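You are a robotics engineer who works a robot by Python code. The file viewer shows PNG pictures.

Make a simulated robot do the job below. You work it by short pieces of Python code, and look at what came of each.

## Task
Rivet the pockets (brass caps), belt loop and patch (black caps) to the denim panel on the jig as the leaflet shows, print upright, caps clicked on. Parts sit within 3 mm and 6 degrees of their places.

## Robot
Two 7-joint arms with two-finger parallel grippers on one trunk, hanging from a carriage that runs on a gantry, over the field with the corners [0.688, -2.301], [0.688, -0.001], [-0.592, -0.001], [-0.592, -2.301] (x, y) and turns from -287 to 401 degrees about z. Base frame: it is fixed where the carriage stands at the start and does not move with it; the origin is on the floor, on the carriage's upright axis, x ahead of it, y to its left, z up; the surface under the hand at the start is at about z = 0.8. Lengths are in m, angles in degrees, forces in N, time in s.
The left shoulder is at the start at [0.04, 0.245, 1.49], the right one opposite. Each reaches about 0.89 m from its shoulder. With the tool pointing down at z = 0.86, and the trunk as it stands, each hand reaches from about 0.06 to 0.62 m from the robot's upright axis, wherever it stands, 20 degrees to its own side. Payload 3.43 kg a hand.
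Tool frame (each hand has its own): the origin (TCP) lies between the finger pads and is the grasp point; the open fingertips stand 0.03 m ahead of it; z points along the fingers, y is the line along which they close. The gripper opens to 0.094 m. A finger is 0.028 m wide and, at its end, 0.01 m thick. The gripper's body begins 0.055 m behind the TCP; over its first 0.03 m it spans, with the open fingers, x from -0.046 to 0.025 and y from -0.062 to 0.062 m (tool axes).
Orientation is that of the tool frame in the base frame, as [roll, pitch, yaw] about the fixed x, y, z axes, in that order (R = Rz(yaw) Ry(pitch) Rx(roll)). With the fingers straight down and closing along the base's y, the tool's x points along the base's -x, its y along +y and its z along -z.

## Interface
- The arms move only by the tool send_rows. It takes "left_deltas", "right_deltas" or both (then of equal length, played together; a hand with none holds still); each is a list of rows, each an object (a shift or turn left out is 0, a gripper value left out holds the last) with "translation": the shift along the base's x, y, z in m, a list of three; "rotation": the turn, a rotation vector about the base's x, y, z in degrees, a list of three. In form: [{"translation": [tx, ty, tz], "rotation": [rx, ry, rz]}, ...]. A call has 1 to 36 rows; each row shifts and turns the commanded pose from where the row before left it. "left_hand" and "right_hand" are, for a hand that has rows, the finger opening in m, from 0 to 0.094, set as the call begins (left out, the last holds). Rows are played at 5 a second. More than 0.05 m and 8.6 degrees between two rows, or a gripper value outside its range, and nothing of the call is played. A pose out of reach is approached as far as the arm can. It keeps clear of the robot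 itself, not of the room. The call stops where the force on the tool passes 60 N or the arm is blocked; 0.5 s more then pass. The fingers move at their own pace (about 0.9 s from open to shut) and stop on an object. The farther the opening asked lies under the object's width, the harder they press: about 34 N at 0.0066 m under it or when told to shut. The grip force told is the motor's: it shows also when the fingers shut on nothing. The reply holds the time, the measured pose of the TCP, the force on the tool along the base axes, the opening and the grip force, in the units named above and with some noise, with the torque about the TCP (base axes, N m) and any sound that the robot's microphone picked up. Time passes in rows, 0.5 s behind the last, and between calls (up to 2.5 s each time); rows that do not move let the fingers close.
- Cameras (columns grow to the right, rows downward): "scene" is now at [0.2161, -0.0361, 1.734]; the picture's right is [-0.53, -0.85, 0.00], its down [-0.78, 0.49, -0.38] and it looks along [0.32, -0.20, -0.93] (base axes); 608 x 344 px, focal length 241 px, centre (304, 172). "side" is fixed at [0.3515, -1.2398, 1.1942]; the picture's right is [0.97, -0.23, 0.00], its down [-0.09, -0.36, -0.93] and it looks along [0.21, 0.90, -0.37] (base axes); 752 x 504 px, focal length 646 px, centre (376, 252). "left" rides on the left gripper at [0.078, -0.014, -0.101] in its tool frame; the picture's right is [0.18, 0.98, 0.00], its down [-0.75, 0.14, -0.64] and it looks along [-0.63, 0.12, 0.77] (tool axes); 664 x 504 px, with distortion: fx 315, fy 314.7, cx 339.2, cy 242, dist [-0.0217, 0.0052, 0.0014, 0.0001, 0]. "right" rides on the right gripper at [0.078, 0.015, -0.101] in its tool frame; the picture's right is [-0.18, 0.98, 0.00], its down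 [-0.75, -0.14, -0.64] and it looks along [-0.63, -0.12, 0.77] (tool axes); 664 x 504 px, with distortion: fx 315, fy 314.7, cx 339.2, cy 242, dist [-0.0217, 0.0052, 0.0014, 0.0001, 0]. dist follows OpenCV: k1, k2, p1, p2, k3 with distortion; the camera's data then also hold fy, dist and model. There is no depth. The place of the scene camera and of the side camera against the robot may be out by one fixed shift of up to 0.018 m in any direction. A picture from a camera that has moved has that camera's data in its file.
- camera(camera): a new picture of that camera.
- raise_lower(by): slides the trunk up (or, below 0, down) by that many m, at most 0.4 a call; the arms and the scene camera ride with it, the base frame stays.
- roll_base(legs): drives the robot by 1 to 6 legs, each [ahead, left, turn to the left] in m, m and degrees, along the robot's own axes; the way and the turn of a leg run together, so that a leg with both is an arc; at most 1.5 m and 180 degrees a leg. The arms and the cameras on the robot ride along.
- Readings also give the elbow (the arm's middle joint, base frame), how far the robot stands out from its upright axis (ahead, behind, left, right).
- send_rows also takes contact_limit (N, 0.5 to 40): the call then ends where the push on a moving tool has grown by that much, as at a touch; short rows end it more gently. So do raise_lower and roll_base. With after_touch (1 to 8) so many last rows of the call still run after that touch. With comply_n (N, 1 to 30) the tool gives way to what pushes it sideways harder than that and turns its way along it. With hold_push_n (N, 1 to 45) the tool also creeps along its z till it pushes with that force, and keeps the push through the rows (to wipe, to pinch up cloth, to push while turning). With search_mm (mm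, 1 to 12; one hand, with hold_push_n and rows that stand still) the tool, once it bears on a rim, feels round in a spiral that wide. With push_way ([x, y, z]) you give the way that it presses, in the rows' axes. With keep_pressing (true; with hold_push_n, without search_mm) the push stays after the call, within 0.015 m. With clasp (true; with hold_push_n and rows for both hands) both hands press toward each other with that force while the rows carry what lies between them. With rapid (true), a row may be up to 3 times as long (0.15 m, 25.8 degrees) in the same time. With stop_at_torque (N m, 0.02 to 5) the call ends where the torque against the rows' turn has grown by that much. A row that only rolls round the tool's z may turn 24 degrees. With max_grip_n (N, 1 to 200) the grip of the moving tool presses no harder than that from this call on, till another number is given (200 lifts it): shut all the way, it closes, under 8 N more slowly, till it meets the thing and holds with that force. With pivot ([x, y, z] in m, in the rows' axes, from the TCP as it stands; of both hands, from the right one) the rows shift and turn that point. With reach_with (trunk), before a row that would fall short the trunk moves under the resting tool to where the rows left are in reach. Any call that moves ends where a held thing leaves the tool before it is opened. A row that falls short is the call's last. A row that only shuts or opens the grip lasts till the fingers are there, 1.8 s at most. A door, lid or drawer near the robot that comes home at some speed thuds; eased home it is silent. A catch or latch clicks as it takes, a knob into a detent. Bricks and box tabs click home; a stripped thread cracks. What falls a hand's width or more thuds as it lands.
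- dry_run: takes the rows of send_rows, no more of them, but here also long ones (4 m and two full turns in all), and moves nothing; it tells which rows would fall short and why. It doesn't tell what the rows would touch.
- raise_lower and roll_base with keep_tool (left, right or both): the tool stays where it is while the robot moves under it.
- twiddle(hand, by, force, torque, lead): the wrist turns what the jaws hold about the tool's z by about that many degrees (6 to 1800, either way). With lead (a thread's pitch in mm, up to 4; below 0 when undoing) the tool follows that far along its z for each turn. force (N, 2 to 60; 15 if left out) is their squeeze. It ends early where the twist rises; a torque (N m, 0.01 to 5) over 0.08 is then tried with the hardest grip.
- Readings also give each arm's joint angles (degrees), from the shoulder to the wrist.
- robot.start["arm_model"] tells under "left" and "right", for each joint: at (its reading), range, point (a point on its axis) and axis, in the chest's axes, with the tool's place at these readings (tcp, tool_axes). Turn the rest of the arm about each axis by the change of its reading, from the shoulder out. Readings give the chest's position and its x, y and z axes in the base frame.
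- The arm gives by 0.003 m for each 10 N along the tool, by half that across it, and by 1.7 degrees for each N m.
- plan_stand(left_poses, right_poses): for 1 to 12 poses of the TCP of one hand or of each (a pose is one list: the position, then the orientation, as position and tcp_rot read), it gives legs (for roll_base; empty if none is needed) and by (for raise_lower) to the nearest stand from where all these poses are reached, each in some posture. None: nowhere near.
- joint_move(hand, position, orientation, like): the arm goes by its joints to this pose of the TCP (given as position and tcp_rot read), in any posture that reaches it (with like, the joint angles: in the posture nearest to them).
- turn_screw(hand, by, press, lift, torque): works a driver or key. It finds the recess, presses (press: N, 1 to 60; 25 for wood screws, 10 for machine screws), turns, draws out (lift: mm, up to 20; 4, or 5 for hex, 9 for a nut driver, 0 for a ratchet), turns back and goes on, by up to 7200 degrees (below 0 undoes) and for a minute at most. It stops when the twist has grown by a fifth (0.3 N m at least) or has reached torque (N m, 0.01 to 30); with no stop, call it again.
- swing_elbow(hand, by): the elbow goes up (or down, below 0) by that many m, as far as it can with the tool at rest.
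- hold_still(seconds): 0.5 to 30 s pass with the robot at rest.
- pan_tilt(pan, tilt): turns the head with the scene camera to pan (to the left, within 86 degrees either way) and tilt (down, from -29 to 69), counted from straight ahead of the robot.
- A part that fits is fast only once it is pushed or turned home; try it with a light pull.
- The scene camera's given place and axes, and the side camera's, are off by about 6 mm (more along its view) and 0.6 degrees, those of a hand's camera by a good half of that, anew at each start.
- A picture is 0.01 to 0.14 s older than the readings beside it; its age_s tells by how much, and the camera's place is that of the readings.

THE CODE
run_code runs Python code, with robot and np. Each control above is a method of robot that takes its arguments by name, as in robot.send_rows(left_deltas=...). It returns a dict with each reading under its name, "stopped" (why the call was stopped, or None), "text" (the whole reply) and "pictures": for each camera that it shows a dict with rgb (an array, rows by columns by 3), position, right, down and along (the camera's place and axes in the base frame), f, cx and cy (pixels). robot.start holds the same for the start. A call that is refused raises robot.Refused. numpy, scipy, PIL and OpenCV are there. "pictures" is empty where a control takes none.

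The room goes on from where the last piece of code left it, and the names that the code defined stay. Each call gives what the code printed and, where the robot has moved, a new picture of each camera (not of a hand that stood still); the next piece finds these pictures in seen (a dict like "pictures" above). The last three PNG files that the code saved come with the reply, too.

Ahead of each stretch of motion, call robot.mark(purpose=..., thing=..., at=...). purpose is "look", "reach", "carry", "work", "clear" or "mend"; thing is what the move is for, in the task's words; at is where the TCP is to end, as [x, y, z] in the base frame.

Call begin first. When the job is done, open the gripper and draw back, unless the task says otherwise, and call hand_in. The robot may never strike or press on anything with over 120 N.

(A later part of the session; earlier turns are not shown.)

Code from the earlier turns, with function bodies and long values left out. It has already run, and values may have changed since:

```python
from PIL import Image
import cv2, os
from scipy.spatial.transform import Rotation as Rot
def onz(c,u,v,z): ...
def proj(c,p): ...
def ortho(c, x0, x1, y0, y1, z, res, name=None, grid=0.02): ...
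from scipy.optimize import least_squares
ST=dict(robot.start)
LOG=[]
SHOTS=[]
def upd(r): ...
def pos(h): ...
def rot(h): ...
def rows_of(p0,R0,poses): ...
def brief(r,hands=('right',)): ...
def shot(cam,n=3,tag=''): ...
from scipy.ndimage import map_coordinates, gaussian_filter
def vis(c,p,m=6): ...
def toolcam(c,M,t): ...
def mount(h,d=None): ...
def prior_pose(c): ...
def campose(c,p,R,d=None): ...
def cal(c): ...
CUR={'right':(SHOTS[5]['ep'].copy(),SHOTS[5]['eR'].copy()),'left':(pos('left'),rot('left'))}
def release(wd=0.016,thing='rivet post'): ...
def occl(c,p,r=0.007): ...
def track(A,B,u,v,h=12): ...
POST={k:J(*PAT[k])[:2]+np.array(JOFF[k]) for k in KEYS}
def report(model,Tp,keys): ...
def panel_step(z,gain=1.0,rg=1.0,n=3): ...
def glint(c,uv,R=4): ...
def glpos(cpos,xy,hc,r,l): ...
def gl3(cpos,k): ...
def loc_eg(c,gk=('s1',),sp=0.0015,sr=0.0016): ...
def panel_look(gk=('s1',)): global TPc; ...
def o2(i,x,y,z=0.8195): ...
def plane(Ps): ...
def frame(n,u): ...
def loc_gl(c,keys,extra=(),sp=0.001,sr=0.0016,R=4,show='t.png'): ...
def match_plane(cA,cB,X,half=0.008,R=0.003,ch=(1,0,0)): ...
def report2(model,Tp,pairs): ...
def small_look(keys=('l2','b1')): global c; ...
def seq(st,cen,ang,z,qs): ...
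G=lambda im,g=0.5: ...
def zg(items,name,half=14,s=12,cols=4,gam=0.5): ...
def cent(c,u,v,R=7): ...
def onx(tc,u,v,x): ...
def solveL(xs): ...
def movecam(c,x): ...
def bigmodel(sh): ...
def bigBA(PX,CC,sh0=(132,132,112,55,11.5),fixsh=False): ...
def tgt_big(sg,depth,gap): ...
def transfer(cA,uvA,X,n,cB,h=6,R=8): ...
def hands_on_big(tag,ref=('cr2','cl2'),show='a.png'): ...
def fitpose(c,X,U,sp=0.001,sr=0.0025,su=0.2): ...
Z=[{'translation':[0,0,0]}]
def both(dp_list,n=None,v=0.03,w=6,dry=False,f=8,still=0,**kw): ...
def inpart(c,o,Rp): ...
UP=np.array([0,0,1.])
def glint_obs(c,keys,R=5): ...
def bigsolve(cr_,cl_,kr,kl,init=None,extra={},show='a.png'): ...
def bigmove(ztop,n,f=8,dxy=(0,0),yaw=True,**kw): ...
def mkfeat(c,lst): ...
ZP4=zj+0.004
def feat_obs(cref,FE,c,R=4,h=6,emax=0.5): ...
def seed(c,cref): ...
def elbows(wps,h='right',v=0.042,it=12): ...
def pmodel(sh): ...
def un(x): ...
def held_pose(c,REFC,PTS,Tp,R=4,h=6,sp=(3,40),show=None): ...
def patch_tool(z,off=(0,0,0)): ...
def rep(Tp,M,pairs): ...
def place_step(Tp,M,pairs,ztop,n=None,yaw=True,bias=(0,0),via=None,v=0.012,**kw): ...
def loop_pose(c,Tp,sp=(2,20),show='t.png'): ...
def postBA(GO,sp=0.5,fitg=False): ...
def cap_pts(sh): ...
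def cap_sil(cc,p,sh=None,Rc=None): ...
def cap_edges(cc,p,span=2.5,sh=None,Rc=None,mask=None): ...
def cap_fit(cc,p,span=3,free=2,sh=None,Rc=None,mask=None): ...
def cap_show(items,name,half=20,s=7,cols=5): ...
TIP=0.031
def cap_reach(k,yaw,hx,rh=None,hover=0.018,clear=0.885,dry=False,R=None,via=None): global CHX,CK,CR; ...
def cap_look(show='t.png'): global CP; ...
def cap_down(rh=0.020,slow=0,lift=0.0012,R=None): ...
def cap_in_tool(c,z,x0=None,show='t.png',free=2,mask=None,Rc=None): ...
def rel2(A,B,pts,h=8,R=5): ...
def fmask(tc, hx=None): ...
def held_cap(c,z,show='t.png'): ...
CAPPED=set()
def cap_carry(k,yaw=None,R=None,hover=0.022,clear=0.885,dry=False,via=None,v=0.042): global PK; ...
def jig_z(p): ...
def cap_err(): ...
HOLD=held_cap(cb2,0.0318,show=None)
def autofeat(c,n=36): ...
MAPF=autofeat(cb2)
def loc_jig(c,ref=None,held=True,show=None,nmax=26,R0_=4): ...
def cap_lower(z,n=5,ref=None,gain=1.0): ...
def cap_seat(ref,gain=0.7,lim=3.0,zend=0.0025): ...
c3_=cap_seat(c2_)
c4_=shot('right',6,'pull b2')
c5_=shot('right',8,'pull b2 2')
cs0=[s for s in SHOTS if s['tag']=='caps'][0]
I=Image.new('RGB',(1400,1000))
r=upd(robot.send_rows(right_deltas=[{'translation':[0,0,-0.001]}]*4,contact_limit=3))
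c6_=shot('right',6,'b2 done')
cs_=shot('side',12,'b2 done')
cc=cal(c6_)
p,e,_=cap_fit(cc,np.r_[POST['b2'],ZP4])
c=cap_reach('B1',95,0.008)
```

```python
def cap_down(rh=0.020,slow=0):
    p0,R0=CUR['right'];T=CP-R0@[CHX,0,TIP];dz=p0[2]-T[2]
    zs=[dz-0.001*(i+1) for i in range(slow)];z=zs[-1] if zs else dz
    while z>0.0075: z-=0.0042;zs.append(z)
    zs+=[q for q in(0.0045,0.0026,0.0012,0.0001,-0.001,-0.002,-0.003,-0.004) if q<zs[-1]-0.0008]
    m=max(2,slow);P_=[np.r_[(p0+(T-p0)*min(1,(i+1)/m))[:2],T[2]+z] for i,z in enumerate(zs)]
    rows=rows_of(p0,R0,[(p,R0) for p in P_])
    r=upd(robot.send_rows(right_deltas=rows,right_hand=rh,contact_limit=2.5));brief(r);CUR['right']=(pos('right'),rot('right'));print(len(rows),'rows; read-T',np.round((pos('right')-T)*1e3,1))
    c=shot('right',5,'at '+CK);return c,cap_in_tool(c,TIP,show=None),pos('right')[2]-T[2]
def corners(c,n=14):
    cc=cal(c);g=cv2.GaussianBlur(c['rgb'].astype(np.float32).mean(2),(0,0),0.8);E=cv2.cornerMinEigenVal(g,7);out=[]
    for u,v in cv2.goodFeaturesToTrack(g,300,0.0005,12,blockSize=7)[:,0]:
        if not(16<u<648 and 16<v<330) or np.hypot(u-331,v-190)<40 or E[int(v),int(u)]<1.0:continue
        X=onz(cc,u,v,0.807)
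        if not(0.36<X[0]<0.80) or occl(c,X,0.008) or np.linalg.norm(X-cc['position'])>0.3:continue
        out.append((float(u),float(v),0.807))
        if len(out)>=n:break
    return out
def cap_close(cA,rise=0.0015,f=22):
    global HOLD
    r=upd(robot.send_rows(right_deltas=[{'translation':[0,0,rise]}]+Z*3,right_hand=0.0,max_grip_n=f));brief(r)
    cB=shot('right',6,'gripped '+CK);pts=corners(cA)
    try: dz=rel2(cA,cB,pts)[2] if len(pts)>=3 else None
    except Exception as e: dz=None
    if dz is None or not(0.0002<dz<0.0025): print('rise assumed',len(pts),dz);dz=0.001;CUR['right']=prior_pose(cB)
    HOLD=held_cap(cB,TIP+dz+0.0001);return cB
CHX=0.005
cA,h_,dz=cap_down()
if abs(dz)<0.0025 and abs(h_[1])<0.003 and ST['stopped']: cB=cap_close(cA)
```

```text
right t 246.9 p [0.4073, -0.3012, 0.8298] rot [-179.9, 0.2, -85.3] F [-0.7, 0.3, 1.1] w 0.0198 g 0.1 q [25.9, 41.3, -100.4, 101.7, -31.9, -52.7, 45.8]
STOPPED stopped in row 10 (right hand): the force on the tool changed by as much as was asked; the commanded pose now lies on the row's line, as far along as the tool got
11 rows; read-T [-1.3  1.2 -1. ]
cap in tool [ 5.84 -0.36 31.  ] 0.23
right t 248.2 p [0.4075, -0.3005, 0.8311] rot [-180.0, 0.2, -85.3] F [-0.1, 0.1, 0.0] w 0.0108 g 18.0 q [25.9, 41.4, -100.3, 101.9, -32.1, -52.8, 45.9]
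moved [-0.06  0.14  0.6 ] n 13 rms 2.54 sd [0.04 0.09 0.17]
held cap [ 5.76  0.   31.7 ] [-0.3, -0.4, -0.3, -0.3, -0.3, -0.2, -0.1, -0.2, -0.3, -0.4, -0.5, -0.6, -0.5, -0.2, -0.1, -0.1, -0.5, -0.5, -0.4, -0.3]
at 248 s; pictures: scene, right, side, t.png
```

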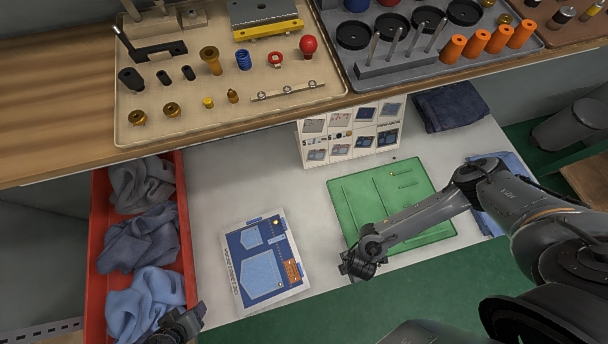

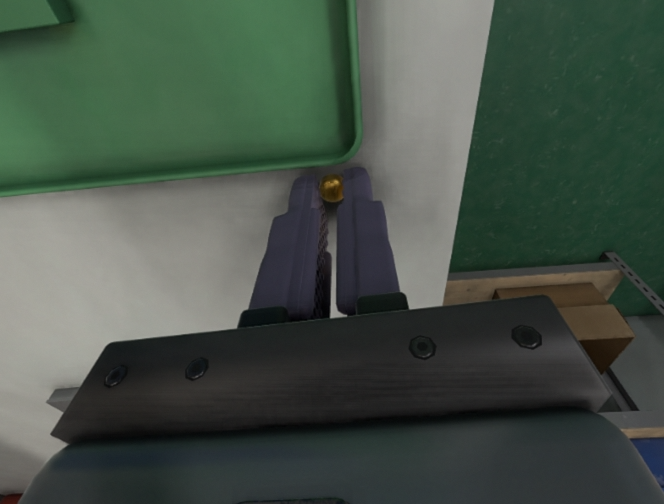

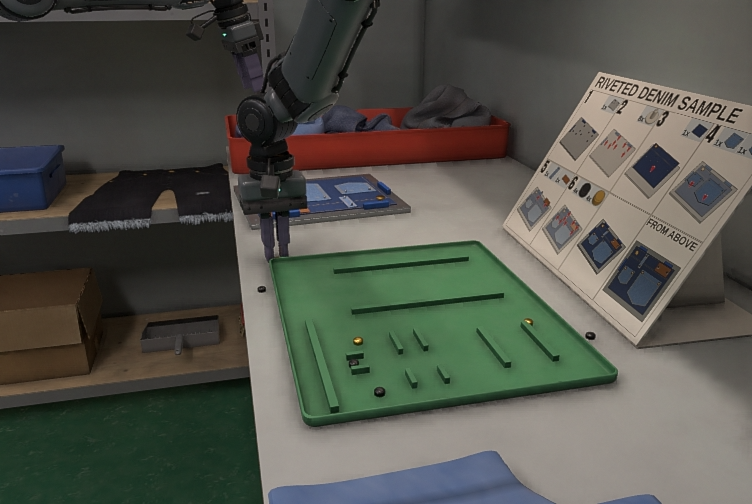

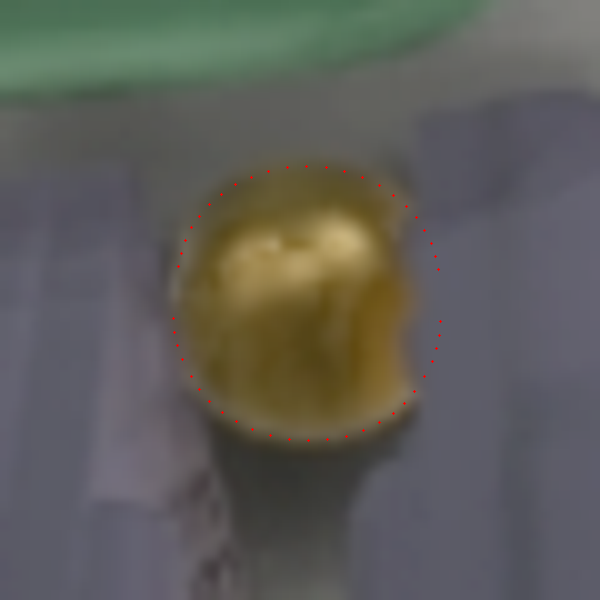

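```python
def cap_over():
    global HOLD
    c=shot('right',6,'over '+PK);h2=held_cap(c,HOLD[2],show=None);print('hold',np.round(HOLD*1e3,2),'->',round(h2[0]*1e3,2));HOLD=(HOLD+h2)/2 if abs(h2[0]-HOLD[0])<0.0006 else h2
    loc_jig(c,show='a.png');cap_err();return c
cap_carry('b1',95,hover=0.022);cO=cap_over()
```

```text
right t 251.0 p [0.5258, -0.0406, 0.8671] rot [179.9, 0.3, -85.0] F [-0.2, 0.0, -0.3] w 0.0107 g 20.4 q [36.7, 1.4, -81.4, 63.0, -62.8, -48.1, 55.6]
   read-cmd [1.2 0.3 1. ] [0.29 0.13 0.  ] elbow [0.5194, -0.3275, 1.218]
held cap [ 6.14  0.   31.7 ] [0.5, 0.4, 0.3, 0.2, -0.1, 0.3, 0.3, 0.5, 0.7, 0.7, 0.1, 0.1, 0.1, 0.2, 0.3, 0.4, 0.4, 0.3, 0.2, 0.2]
hold [ 5.76  0.   31.7 ] -> 6.14
loc [ 0.1  0.8 -0.4 -0.2 -0.2  2.5] {'s1': [0.0, -0.1], 's2': [0.0, -0.1], 'l1': [-0.3, -0.8], 'l2': [0.1, -0.2], 'b1': [0.3, 0.0], 'p1': [0.1, 0.2]} feat 22 med 0.2 bad 1
cap-post [1.96 1.23] rim over jig 23.78 tilt [ 0.02 -0.26]
at 251 s; pictures: scene, right, side, a.png
```

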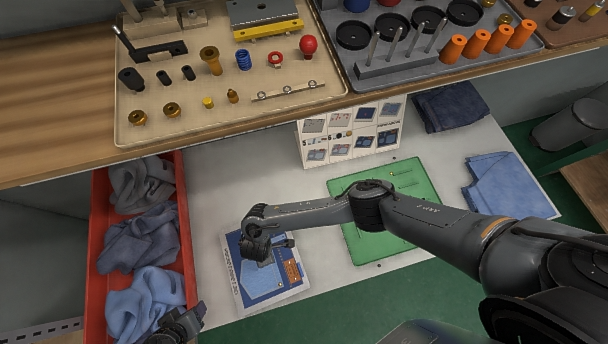

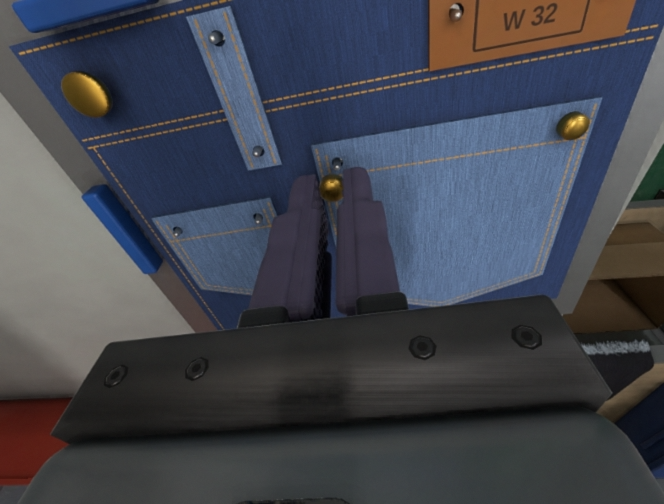

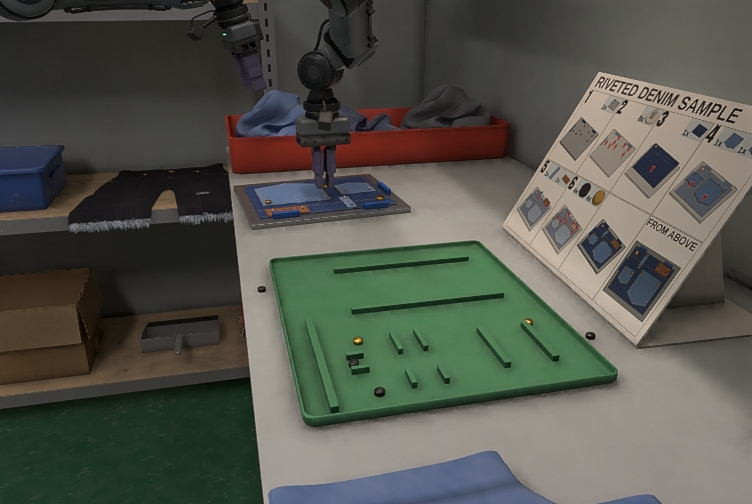

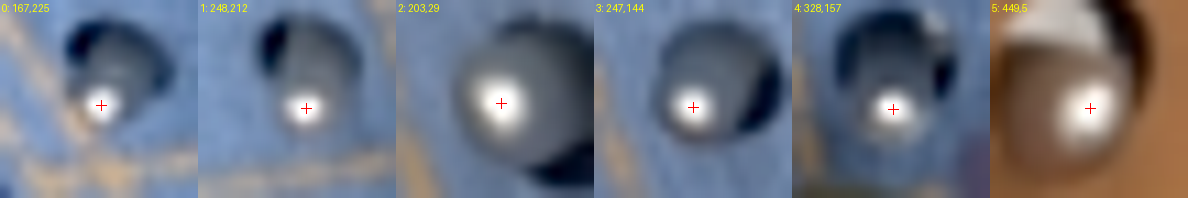

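```python
MAPF+=autofeat(cO)
def heard(): return [l for l in LOG[-1]['text'].split('\n') if l.startswith('heard')]
cL=cap_lower(0.0122,ref=cO,gain=0.75)
e,z=cap_err()
if np.linalg.norm(e)<0.0015: cS=cap_seat(cL,gain=0.6);print(heard())
```

```text
cap-post [1.96 1.23] rim over jig 23.78 tilt [ 0.02 -0.26]
right t 252.1 p [0.5245, -0.042, 0.8558] rot [179.9, 0.2, -85.0] F [0.3, 0.8, -0.1] w 0.0107 g 20.3 q [36.1, 1.2, -82.5, 61.5, -60.3, -47.5, 53.9]
   read-cmd [-0.6 -1.4  0.5] [-0.07  0.1  -0.17] elbow [0.5182, -0.3241, 1.2132]
loc [ 0.2  0.2 -0.1 -0.2 -0.9  0.3] {'s1': [0.1, 0.0], 's2': [0.2, -0.2], 'l1': [-0.2, -0.8], 'l2': [0.1, -0.1], 'p1': [0.2, 0.1]} feat 26 med 0.09 bad 0
cap-post [-0.57 -0.97] rim over jig 12.67 tilt [-0.01 -0.17]
cap-post [-0.57 -0.97] rim over jig 12.67 tilt [-0.01 -0.17]
cap-post [-0.57 -0.97] rim over jig 12.67 tilt [-0.01 -0.17]
right t 254.6 p [0.5248, -0.0417, 0.8468] rot [179.9, 0.2, -85.0] F [0.4, -0.2, -0.6] w 0.0107 g 20.6 q [36.0, 0.4, -83.2, 59.3, -58.2, -46.6, 52.0]
STOPPED stopped in row 9 (right hand): the force on the tool changed by as much as was asked; the commanded pose now lies on the row's line, as far along as the tool got
  > heard: snap
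9 rows [0.01, 0.0, 0.01]
loc [-0.1  0.6 -0.5 -0.3 -1.   1.6] {'s1': [-0.1, 0.2], 's2': [0.3, -0.2], 'l1': [-0.5, -0.8], 'l2': [0.2, -0.3], 'p1': [0.3, 0.2]} feat 26 med 0.11 bad 0
cap-post [-0.08  0.47] rim over jig 3.96 tilt [-0.  -0.2]
held cap [ 5.92  0.   31.7 ] [-0.5, -0.6, -0.6, -0.6, -0.5, -0.5, -0.4, -0.6, -0.5, -0.4, -0.2, -0.1, -0.2, -0.2, -0.3, -0.3, -0.2, -0.3, -0.3, -0.1]
[ 5.92  0.   31.7 ]
['heard: snap']
at 255 s; pictures: scene, right, side, t.png
```

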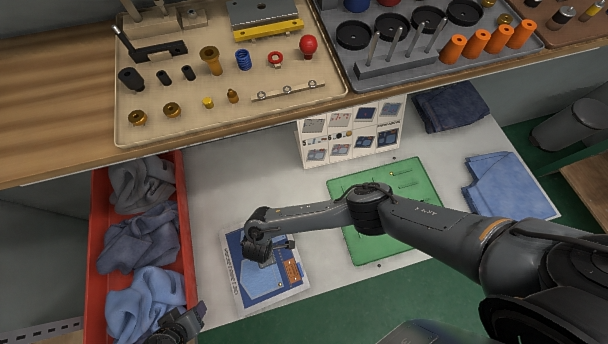

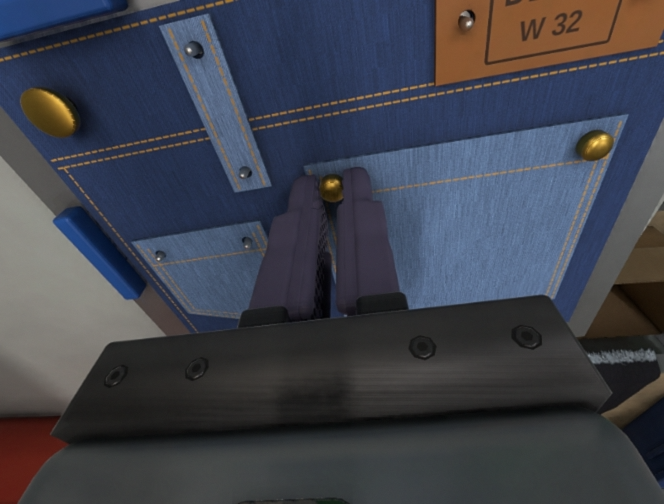

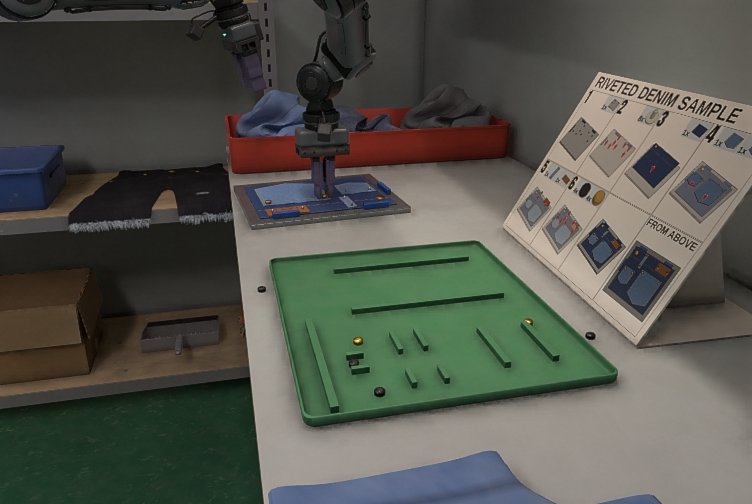

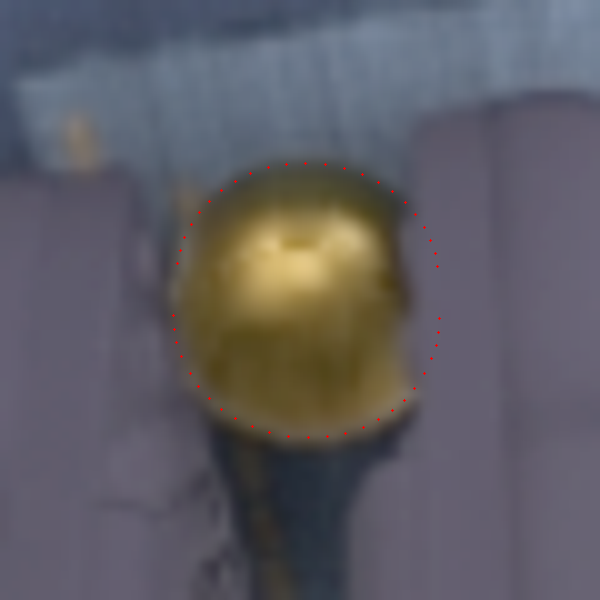

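```python
def cap_pull(cS,up=0.002):
    s0=shot('side',8,'pre pull');z0=prior_pose(cS)[0][2]
    r=upd(robot.send_rows(right_deltas=[{'translation':[0,0,up/2]}]*2+Z*2,contact_limit=4));print('F',r.get('right_mean force'),r['right_wrist_force'],r['stopped'],heard())
    c=shot('right',6,'pull '+PK);s1=shot('side',8,'pull');cc=cal(cS)
    near=sorted([m[0] for m in MAPF+autofeat(cS) if vis(cc,m[0],14) and (m[0]-cc['position'])@cc['along']>0.03 and not occl(cS,m[0],0.006) and np.linalg.norm(m[0][:2]-POST[PK])>0.012],key=lambda X:np.linalg.norm(X[:2]-POST[PK]))[:14]
    d=[];
    for X in near:
        uv=proj(cc,X)[0];cb=dict(cc);cb['rgb']=c['rgb'];q,e=transfer(cc,uv,X,UP,cb,h=6,R=2)
        if e<0.4:d.append((X,q))
    X=np.array([a for a,b in d]);U=np.array([b for a,b in d]);p0,R0=cS['ep'],cS['eR'];hp=p0+R0@HOLD
    def f(x):
        Rm=Rot.from_rotvec(x[3:]*1e-3).as_matrix();return np.r_[(proj(campose(c,hp+x[:3]*1e-3+Rm@(p0-hp),Rm@R0),X)-U).ravel()/0.1,x[3:]/8]
    s=least_squares(f,np.zeros(6)+0.01,loss='soft_l1')
    print('hand rose (readings)',round((prior_pose(c)[0][2]-z0)*1e3,1),'| cap against the denim',np.round(s.x[:3],2),'tilt',np.round(np.degrees(s.x[3:]*1e-3),2),'n',len(d))
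    print('side px',{nm:np.round(track2(s0,s1,u,v),2).tolist() for nm,(u,v) in {'corner p':(262,217),'corner button':(394,204),'button':(380,198),'jig':(252,227)}.items()})
    return s.x[:3],(prior_pose(c)[0][2]-z0)*1e3
def track2(A,B,u,v,h=4):
    a=A['rgb'].astype(np.float32).mean(2);b=B['rgb'].astype(np.float32).mean(2);Y,X=np.mgrid[v-h:v+h+1,u-h:u+h+1].astype(float);nz=lambda I:(I-I.mean())/I.std();T=nz(map_coordinates(a,[Y,X],order=3))
    return least_squares(lambda d:(nz(map_coordinates(b,[Y+d[1]-10,X+d[0]-10],order=3))-T).ravel(),[10.,10.],diff_step=1e-3).x-10
def cap_finish(ref):
    r=upd(robot.send_rows(right_deltas=[{'translation':[0,0,-0.001]}]*4,contact_limit=3));print('F',r['right_wrist_force'],r['stopped'],heard())
    release(0.020,('brass' if CK[0]=='B' else 'black')+' cap');CAPPED.add(PK)
    c=shot('right',6,PK+' done');loc_jig(c,ref);s1=shot('side',10,'done')
    print('panel against start',{nm:np.round(track2(cs0,s1,u,v),2).tolist() for nm,(u,v) in {'corner p':(262,217),'corner button':(394,204),'button':(380,198),'jig':(252,227)}.items()})
    cc=cal(c);p,e,_=cap_fit(cc,np.r_[POST[PK],ZP4]);print('cap on post',np.round((p[:2]-POST[PK])*1e3,2),round(e,2));return c
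rel,rose=cap_pull(cS)
if abs(rel[2])<0.45 and rose>0.7: cD=cap_finish(cS)
```

```text
F [-0.36, 0.52, -0.87] [-0.7, 0.2, -0.9] None []
hand rose (readings) 1.0 | cap against the denim [-0.09  0.08  0.56] tilt [0.2  0.22 0.05] n 14
side px {'corner p': [0.31, -0.74], 'corner button': [0.29, -0.56], 'button': [-0.2, -0.63], 'jig': [-0.01, 0.0]}
at 256 s; pictures: scene, side
```

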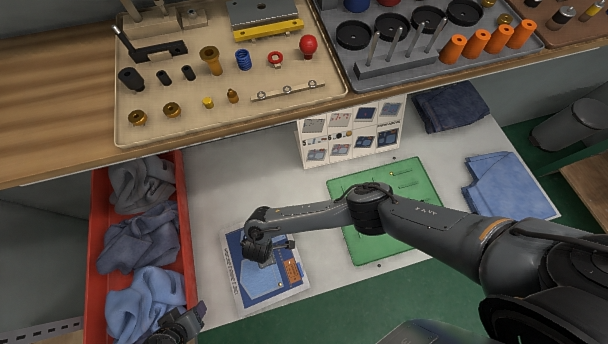

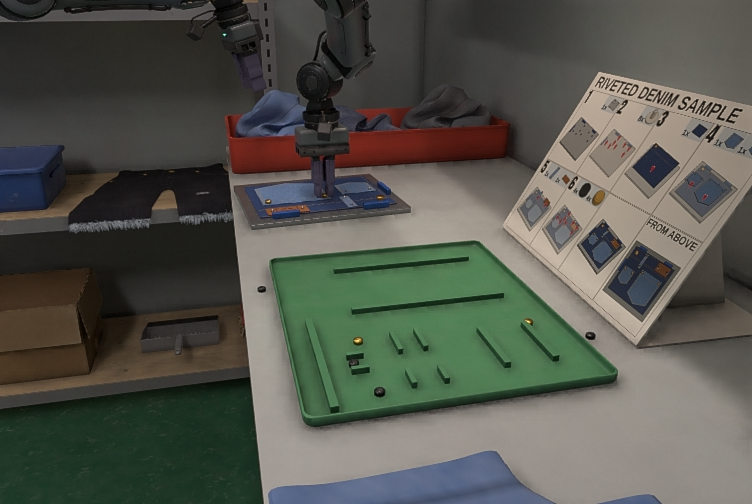

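```python
cD=cap_finish(cS)
c=cap_reach('B3',95,0.005)
```

```text
F [-0.3, -0.3, 1.2] stopped in row 4 (right hand): the force on the tool changed by as much as was asked; the commanded pose now lies on the row's line, as far along as the tool got []
open 0.0198 None
loc [-0.1  0.8 -0.5  0.2 -1.1  0.7] {'s1': [-0.4, 0.3], 'l1': [-1.2, -0.7], 'l2': [-0.1, -0.1], 'p1': [-0.3, 0.5]} feat 26 med 0.14 bad 0
panel against start {'corner p': [0.13, 0.01], 'corner button': [0.08, 0.06], 'button': [0.08, -0.08], 'jig': [-0.0, 0.01]}
cap on post [-0.09  0.62] 0.27
right t 261.5 p [0.4731, -0.5852, 0.8539] rot [179.6, -0.2, -84.9] F [0.1, -0.4, 0.2] w 0.0198 g 0.1 q [13.9, 76.4, -89.4, 99.1, -16.0, -22.1, 16.7]
   read-cmd [-2.8 -0.3  0.1] [-0.23  0.38  0.1 ] elbow [0.4411, -0.7065, 1.3793]
B3 [ 0.4765 -0.5896  0.8038] vs map [0.2 0.3 0. ] fit 0.25 in tool [ 4.22 -2.84 50.26]
at 262 s; pictures: scene, right, side, t.png
```

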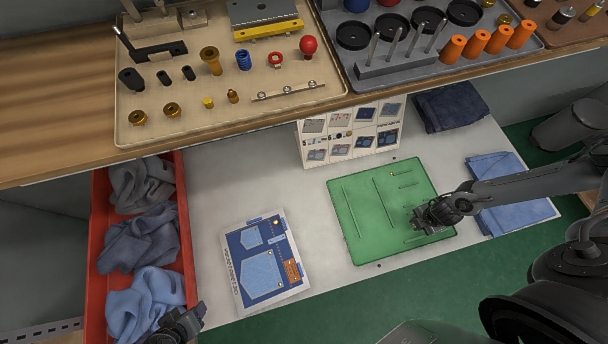

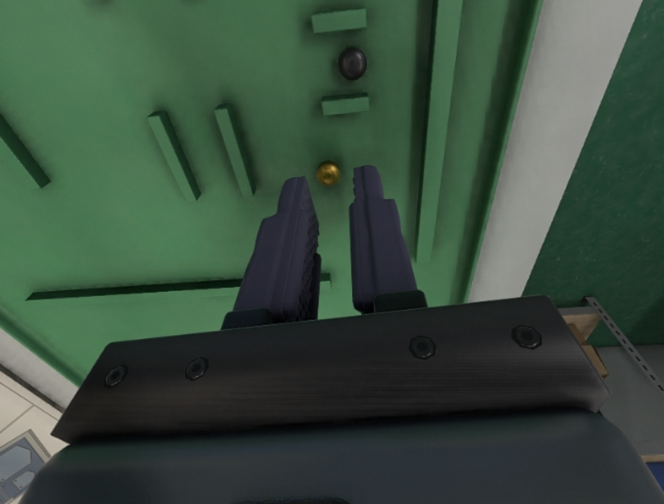

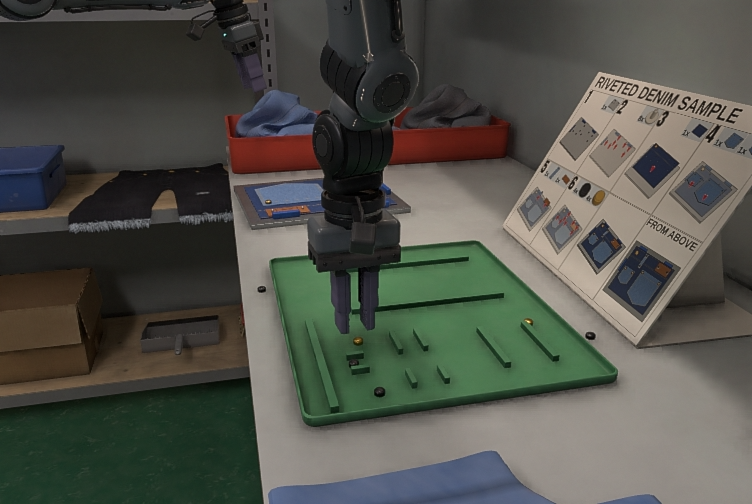

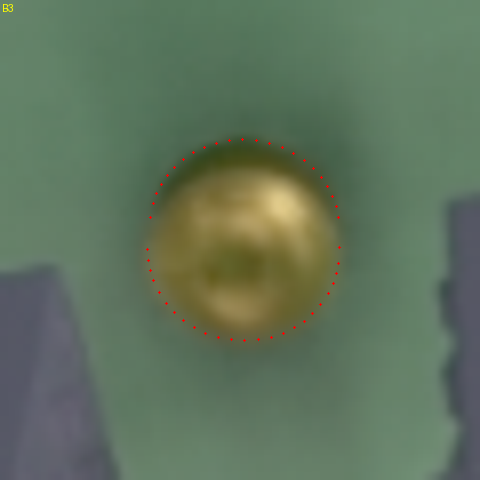

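```python
cK2=c
cA,h_,dz=cap_down()
if abs(dz)<0.0025 and abs(h_[1])<0.003 and ST['stopped']:
    cB=cap_close(cA)
    if 0.0100<ST['right_gripper_width']<0.0122: cap_carry('s2',95,hover=0.021);cO=cap_over()
```

```text
right t 263.7 p [0.4756, -0.5842, 0.8342] rot [179.7, -0.2, -84.9] F [-0.7, 0.6, -0.5] w 0.0198 g 0.1 q [16.9, 73.4, -93.2, 95.2, -15.1, -21.0, 17.1]
STOPPED stopped in row 9 (right hand): the force on the tool changed by as much as was asked; the commanded pose now lies on the row's line, as far along as the tool got
11 rows; read-T [-0.6  0.3 -0.6]
cap in tool [ 5.08  1.53 31.  ] 0.25
right t 264.7 p [0.4778, -0.5855, 0.8362] rot [179.7, -0.2, -84.9] F [0.8, -0.5, -0.1] w 0.0109 g 22.3 q [16.9, 73.7, -93.1, 95.4, -15.2, -20.9, 17.1]
moved [ 0.54 -0.71  1.49] n 13 rms 1.24 sd [0.02 0.03 0.07]
held cap [ 3.96  0.   32.59] [-0.1, -0.2, -0.1, -0.2, -0.3, -0.3, -0.5, -0.4, -0.5, -0.6, -0.4, -0.5, -0.6, -0.6, -0.6, -0.5, -0.3, -0.2, -0.2, -0.2]
right t 268.8 p [0.5711, -0.0139, 0.8662] rot [-179.8, 0.0, -84.9] F [-0.1, -0.5, 1.2] w 0.0108 g 22.8 q [41.3, -4.7, -81.0, 49.9, -60.7, -42.9, 49.5]
   read-cmd [-1.2 -0.3  0.2] [ 0.02 -0.2   0.1 ] elbow [0.5304, -0.2887, 1.2344]
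held cap [ 4.29  0.   32.59] [-0.4, -0.5, 0.8, 0.4, 0.3, 0.2, 0.5, 0.6, 0.4, 0.6, 0.1, 0.2, 0.1, 0.3, 0.3, 0.2, -1.1, -0.9, 0.5, 0.3]
hold [ 3.96  0.   32.59] -> 4.29
loc [ 0.5  0.7  0.3  1.3 -0.5 -0. ] {'s1': [-0.1, 0.1], 's2': [-0.0, 0.2], 'l2': [-0.7, 0.8]} feat 25 med 0.22 bad 1
cap-post [-0.7   0.56] rim over jig 22.96 tilt [-0.33 -0.17]
at 269 s; pictures: scene, right, side, t.png, a.png
```

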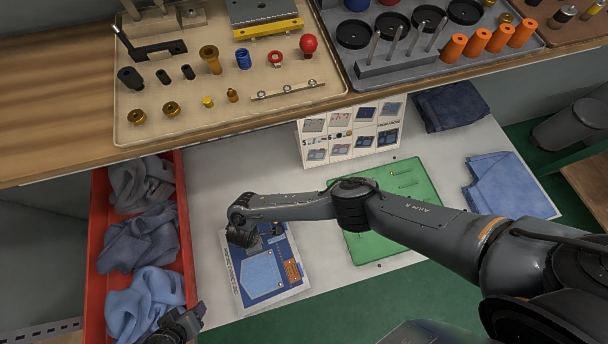

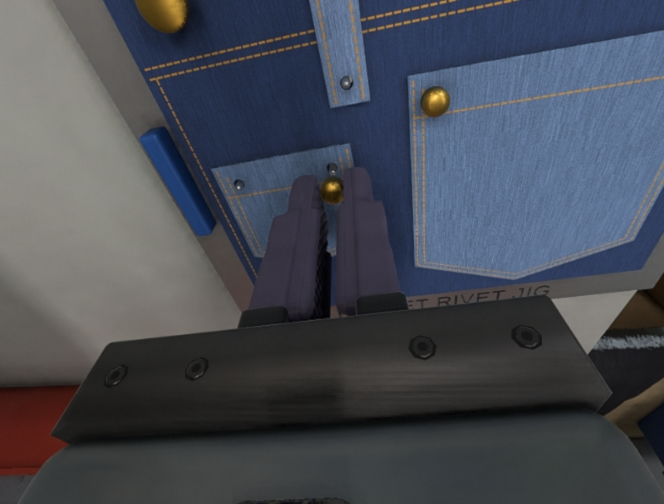

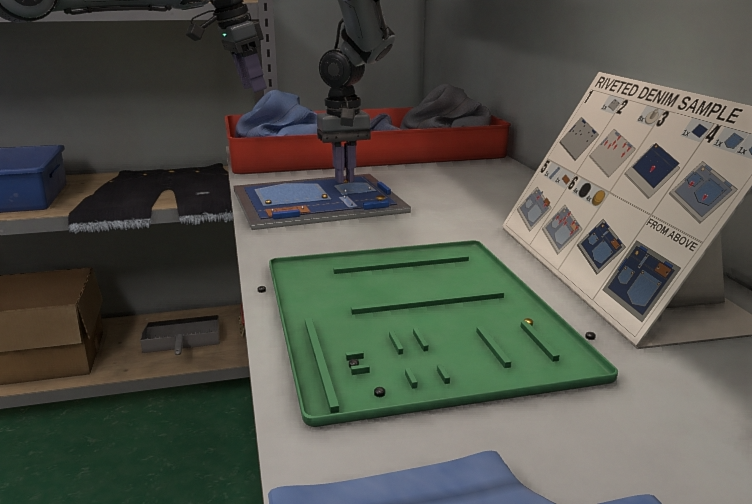

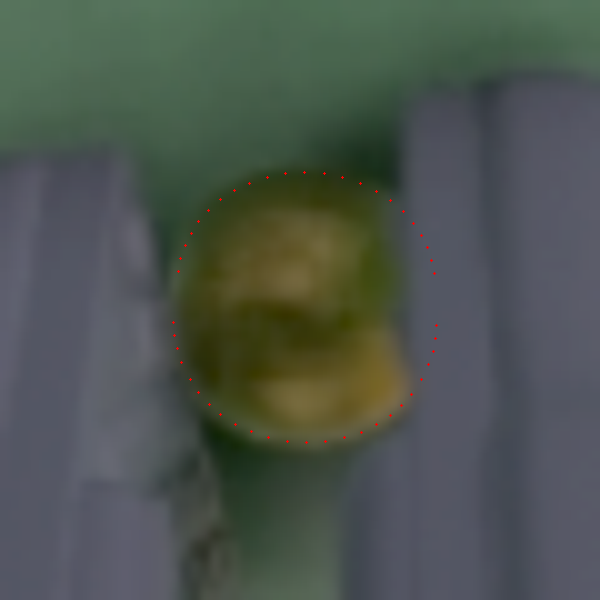

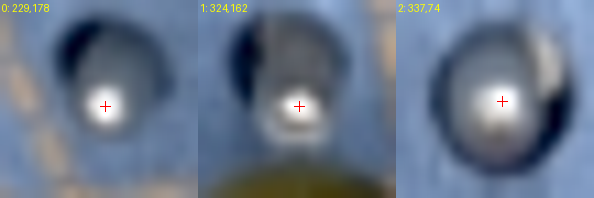

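```python
def cap_on(cO,g1=0.6):
    global MAPF,cL,cS
    MAPF+=autofeat(cO)
    cL=cap_lower(0.0122,ref=cO,gain=g1);e,z=cap_err()
    if np.linalg.norm(e)>0.0016: print('not centred');return False
    cS=cap_seat(cL,gain=0.55);hd=heard();print(hd)
    if not any('snap' in x for x in hd): return False
    cap_pull(cS);return True
ok=cap_on(cO)
```

```text
cap-post [-0.7   0.56] rim over jig 22.96 tilt [-0.33 -0.17]
right t 270.0 p [0.5718, -0.0142, 0.8552] rot [-179.8, -0.1, -84.9] F [0.7, 0.3, 1.2] w 0.0108 g 21.9 q [41.0, -5.6, -81.8, 46.9, -58.2, -41.7, 47.2]
   read-cmd [ 0.  -0.9 -1. ] [-0.25  0.12 -0.  ] elbow [0.5255, -0.2848, 1.2382]
loc [ 0.5  0.9 -0.1  1.2 -0.8 -0.2] {'s1': [-0.3, 0.5], 'l2': [-0.5, 0.4]} feat 26 med 0.08 bad 0
cap-post [ 0.51 -0.48] rim over jig 11.58 tilt [-0.32 -0.03]
cap-post [ 0.51 -0.48] rim over jig 11.58 tilt [-0.32 -0.03]
cap-post [ 0.51 -0.48] rim over jig 11.58 tilt [-0.32 -0.03]
right t 271.8 p [0.5729, -0.0121, 0.8488] rot [-179.8, -0.1, -84.9] F [-0.5, -0.1, 2.4] w 0.0108 g 21.6 q [40.8, -6.6, -82.3, 44.5, -56.6, -40.8, 45.6]
8 rows [-0.03, -0.03, 0.04]
loc [ 0.   0.4  0.1  1.7 -0.6 -0.4] {'s1': [-0.1, 0.3], 'l2': [-0.5, 0.6]} feat 26 med 0.09 bad 0
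cap-post [0.25 1.23] rim over jig 4.48 tilt [-0.29 -0.1 ]
held cap [ 4.04  0.   32.59] [-0.1, -0.2, -0.4, -0.3, -0.5, -0.6, -0.7, -0.6, -0.6, -0.7, -0.5, -0.4, -0.5, -0.4, -0.5, -0.3, -0.2, -0.2, -0.2, 0.1]
[ 4.04  0.   32.59]
[]
at 272 s; pictures: scene, right, side, t.png
```

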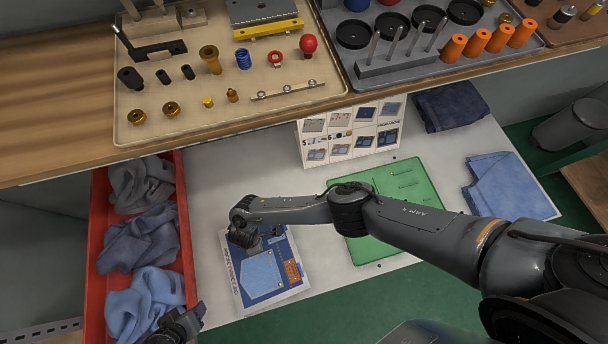

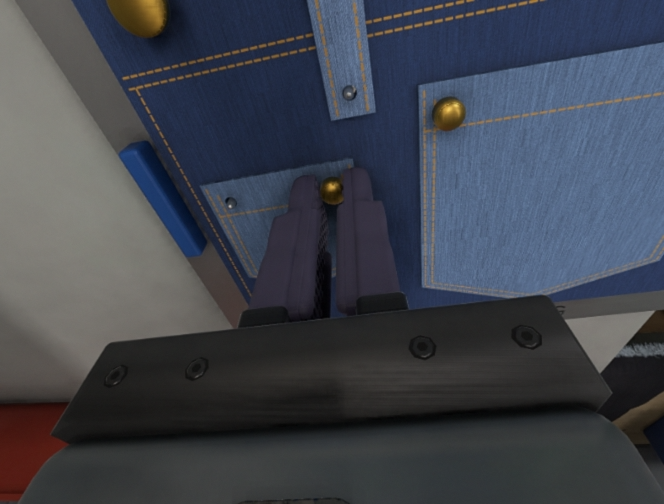

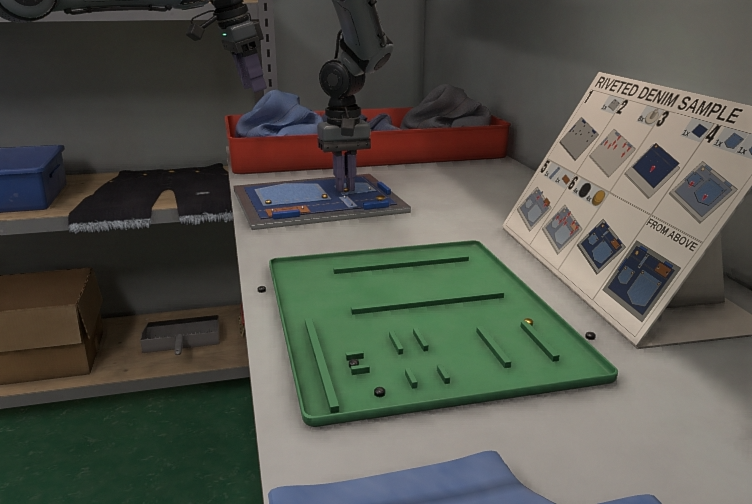

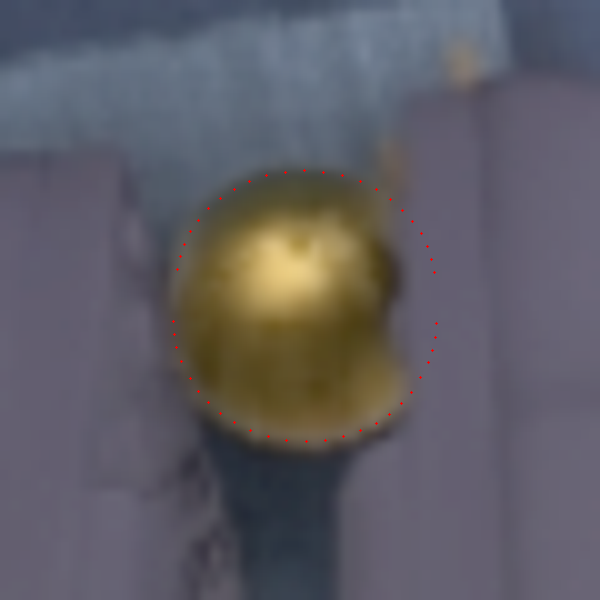

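```python
def cap_press(dxy=(0,0),lim=5,n=4):
    global cS
    rows=[{'translation':[float(dxy[0]),float(dxy[1]),-0.001]}]+[{'translation':[0,0,-0.001]}]*(n-1)
    r=upd(robot.send_rows(right_deltas=rows,contact_limit=lim));brief(r);hd=heard()
    c=shot('right',5,'press '+PK);loc_jig(c,cS);cap_err();cS=c;return any('snap' in x for x in hd)
ok=cap_press((0,-0.0005))
if ok: cap_pull(cS)
```

```text
right t 272.9 p [0.5735, -0.0127, 0.8475] rot [-179.8, -0.1, -84.9] F [-0.4, 0.9, 1.4] w 0.0108 g 22.2 q [40.7, -6.6, -82.3, 44.3, -56.4, -40.8, 45.4]
STOPPED stopped in row 3 (right hand): the force on the tool changed by as much as was asked; the commanded pose now lies on the row's line, as far along as the tool got
  > heard: snap
loc [-0.6  0.3  0.2  1.6 -0.7 -0.6] {'s1': [-0.9, 0.1], 'l2': [-1.2, 0.3]} feat 26 med 0.11 bad 0
cap-post [0.29 0.91] rim over jig 3.53 tilt [-0.31 -0.09]
F [-0.49, 0.22, -0.4] [-0.3, -0.5, -0.3] None []
hand rose (readings) 1.2 | cap against the denim [-0.36 -1.03  0.73] tilt [ 0.16 -0.03  0.02] n 14
side px {'corner p': [0.01, 0.01], 'corner button': [-0.01, 0.0], 'button': [0.01, -0.02], 'jig': [0.01, 0.01]}
at 274 s; pictures: scene, side
```

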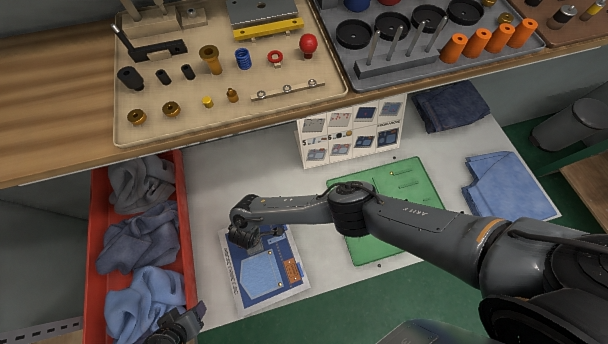

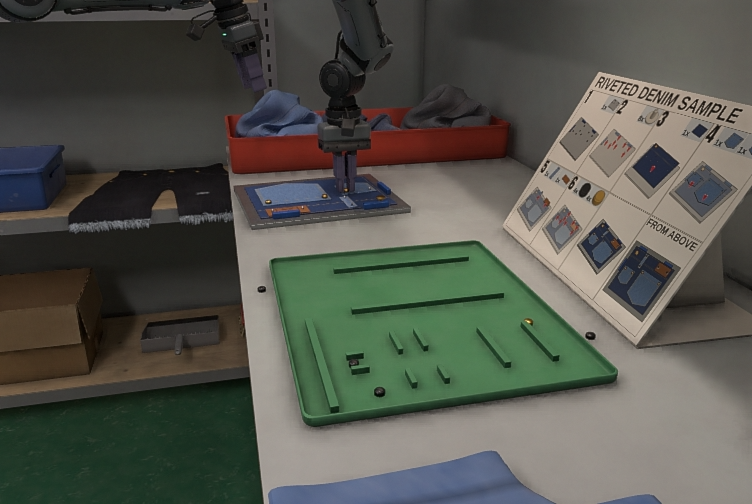

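```python
cP=SHOTS[-2];seed(cP,cS);rel,rose=cap_pull(cP,up=0.0012)
```

```text
F [0.75, 0.25, -0.64] [-0.4, 0.0, -0.7] None []
hand rose (readings) 1.3 | cap against the denim [ 0.03 -0.    0.01] tilt [-0.11  0.34 -0.02] n 14
side px {'corner p': [-0.11, -0.01], 'corner button': [0.08, -0.83], 'button': [-0.13, -0.62], 'jig': [0.0, 0.0]}
at 275 s; pictures: scene, side
```

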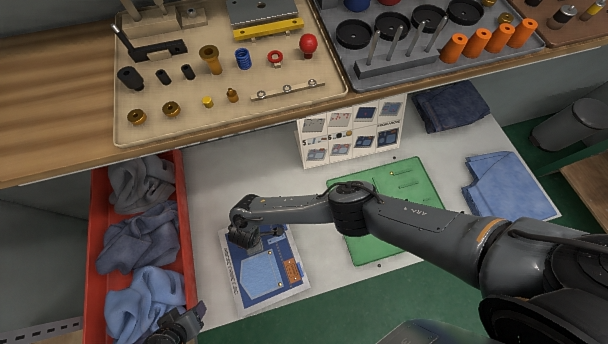

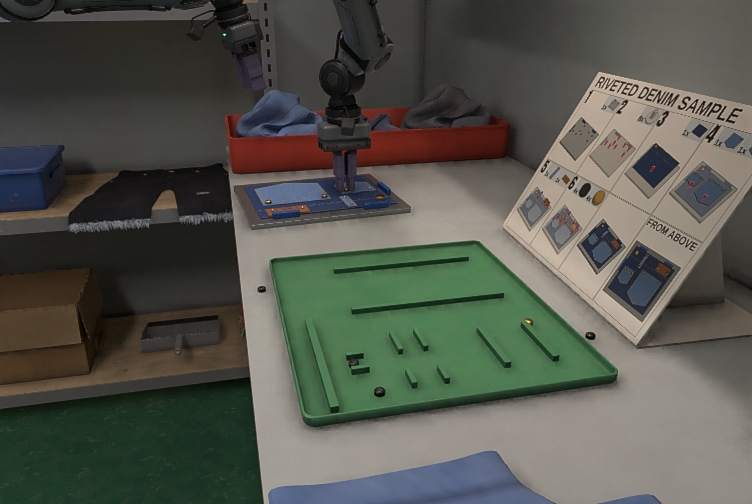

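```python
cD=cap_finish(cS)
cap_reach('B4',40,0.006,dry=True)
```

```text
F [0.0, 0.8, 1.1] stopped in row 4 (right hand): the force on the tool changed by as much as was asked; the commanded pose now lies on the row's line, as far along as the tool got []
open 0.0198 None
loc [-0.4 -0.5 -0.3  0.5  1.5 -0.7] {'s1': [-0.8, 0.1], 'l2': [-2.5, 1.4]} feat 26 med 0.09 bad 0
panel against start {'corner p': [0.5, -0.04], 'corner button': [0.41, 0.02], 'button': [0.33, -0.02], 'jig': [-0.04, 0.0]}
cap on post [-0.36 -0.24] 0.28
19 every row is in reach
max elbow x [ 0.546 -0.43   1.224  0.   ] end [ 0.496 -0.647  1.313  0.   ] [ 25.  60. -64.  65. -48. -12.  60.]
at 277 s; pictures: scene, right, side
```

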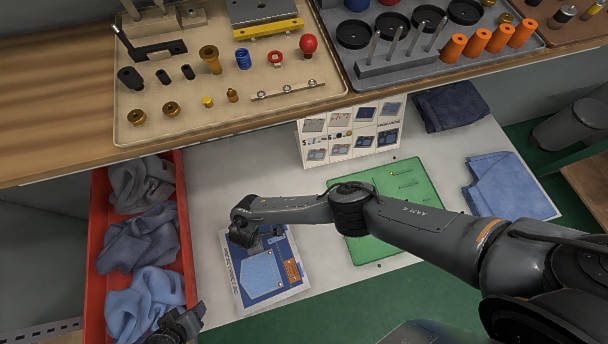

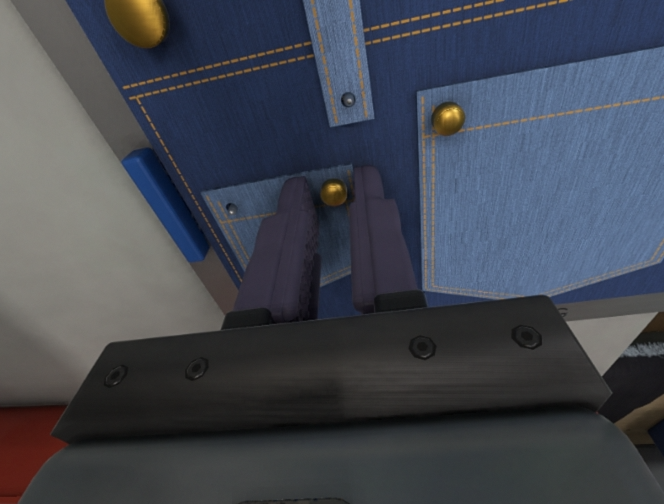

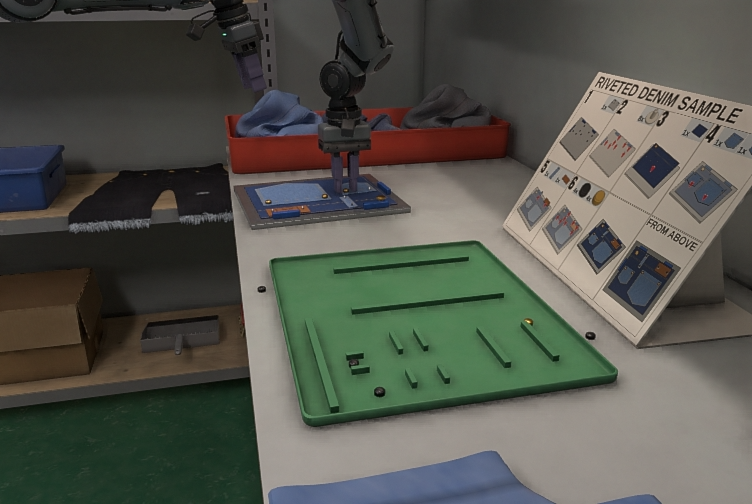

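```python
def post_update(c):
    cc=cal(c);tc=toolcam(c,*mount('right'));hc=proj(tc,HOLD-[0,0,0.003])[0];out={}
    for k in POST:
        X=gl3(cc['position'],k)
        if k in CAPPED or (X-cc['position'])@cc['along']<0.03 or np.linalg.norm(X[:2]-cc['position'][:2])>0.16 or not vis(cc,X,10) or occl(c,X,0.0015):continue
        uv=proj(cc,X)[0]
        if np.linalg.norm(uv-hc)<15.8:continue
        q,val=glint(c,uv,3);d=(onz(cc,*q,X[2])-X)[:2];out[k]=np.round(d*1e3,2).tolist()
        if np.linalg.norm(d)<0.0018:POST[k]=POST[k]+d
    print('posts moved',out)
def cap_over():
    global HOLD
    c=shot('right',6,'over '+PK);h2=held_cap(c,HOLD[2],show=None);print('hold',np.round(HOLD*1e3,2),'->',round(h2[0]*1e3,2));HOLD=(HOLD+h2)/2 if abs(h2[0]-HOLD[0])<0.0006 else h2
    loc_jig(c,show='a.png');post_update(c);cap_err();return c
post_update(cD)
c=cap_reach('B4',40,0.006)
ortho(cal(c),0.66,0.77,-0.66,-0.55,0.811,0.00012,'a.png',0.01);
```

```text
posts moved {'s1': [-0.39, -0.0], 'l2': [-0.95, -0.38]}
right t 281.3 p [0.6968, -0.5875, 0.8551] rot [179.7, 0.0, -139.5] F [0.9, 0.4, -0.3] w 0.0198 g 0.0 q [23.5, 59.5, -60.9, 65.5, -48.7, -12.3, 58.0]
   read-cmd [-1.9  1.1  1.3] [0.23 0.19 0.5 ] elbow [0.4919, -0.6458, 1.313]
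B4 [ 0.6938 -0.593   0.8038] vs map [-0.3 -0.5  0. ] fit 0.25 in tool [ 6.2  -1.99 51.4 ]
at 281 s; pictures: scene, right, side, t.png, a.png
```

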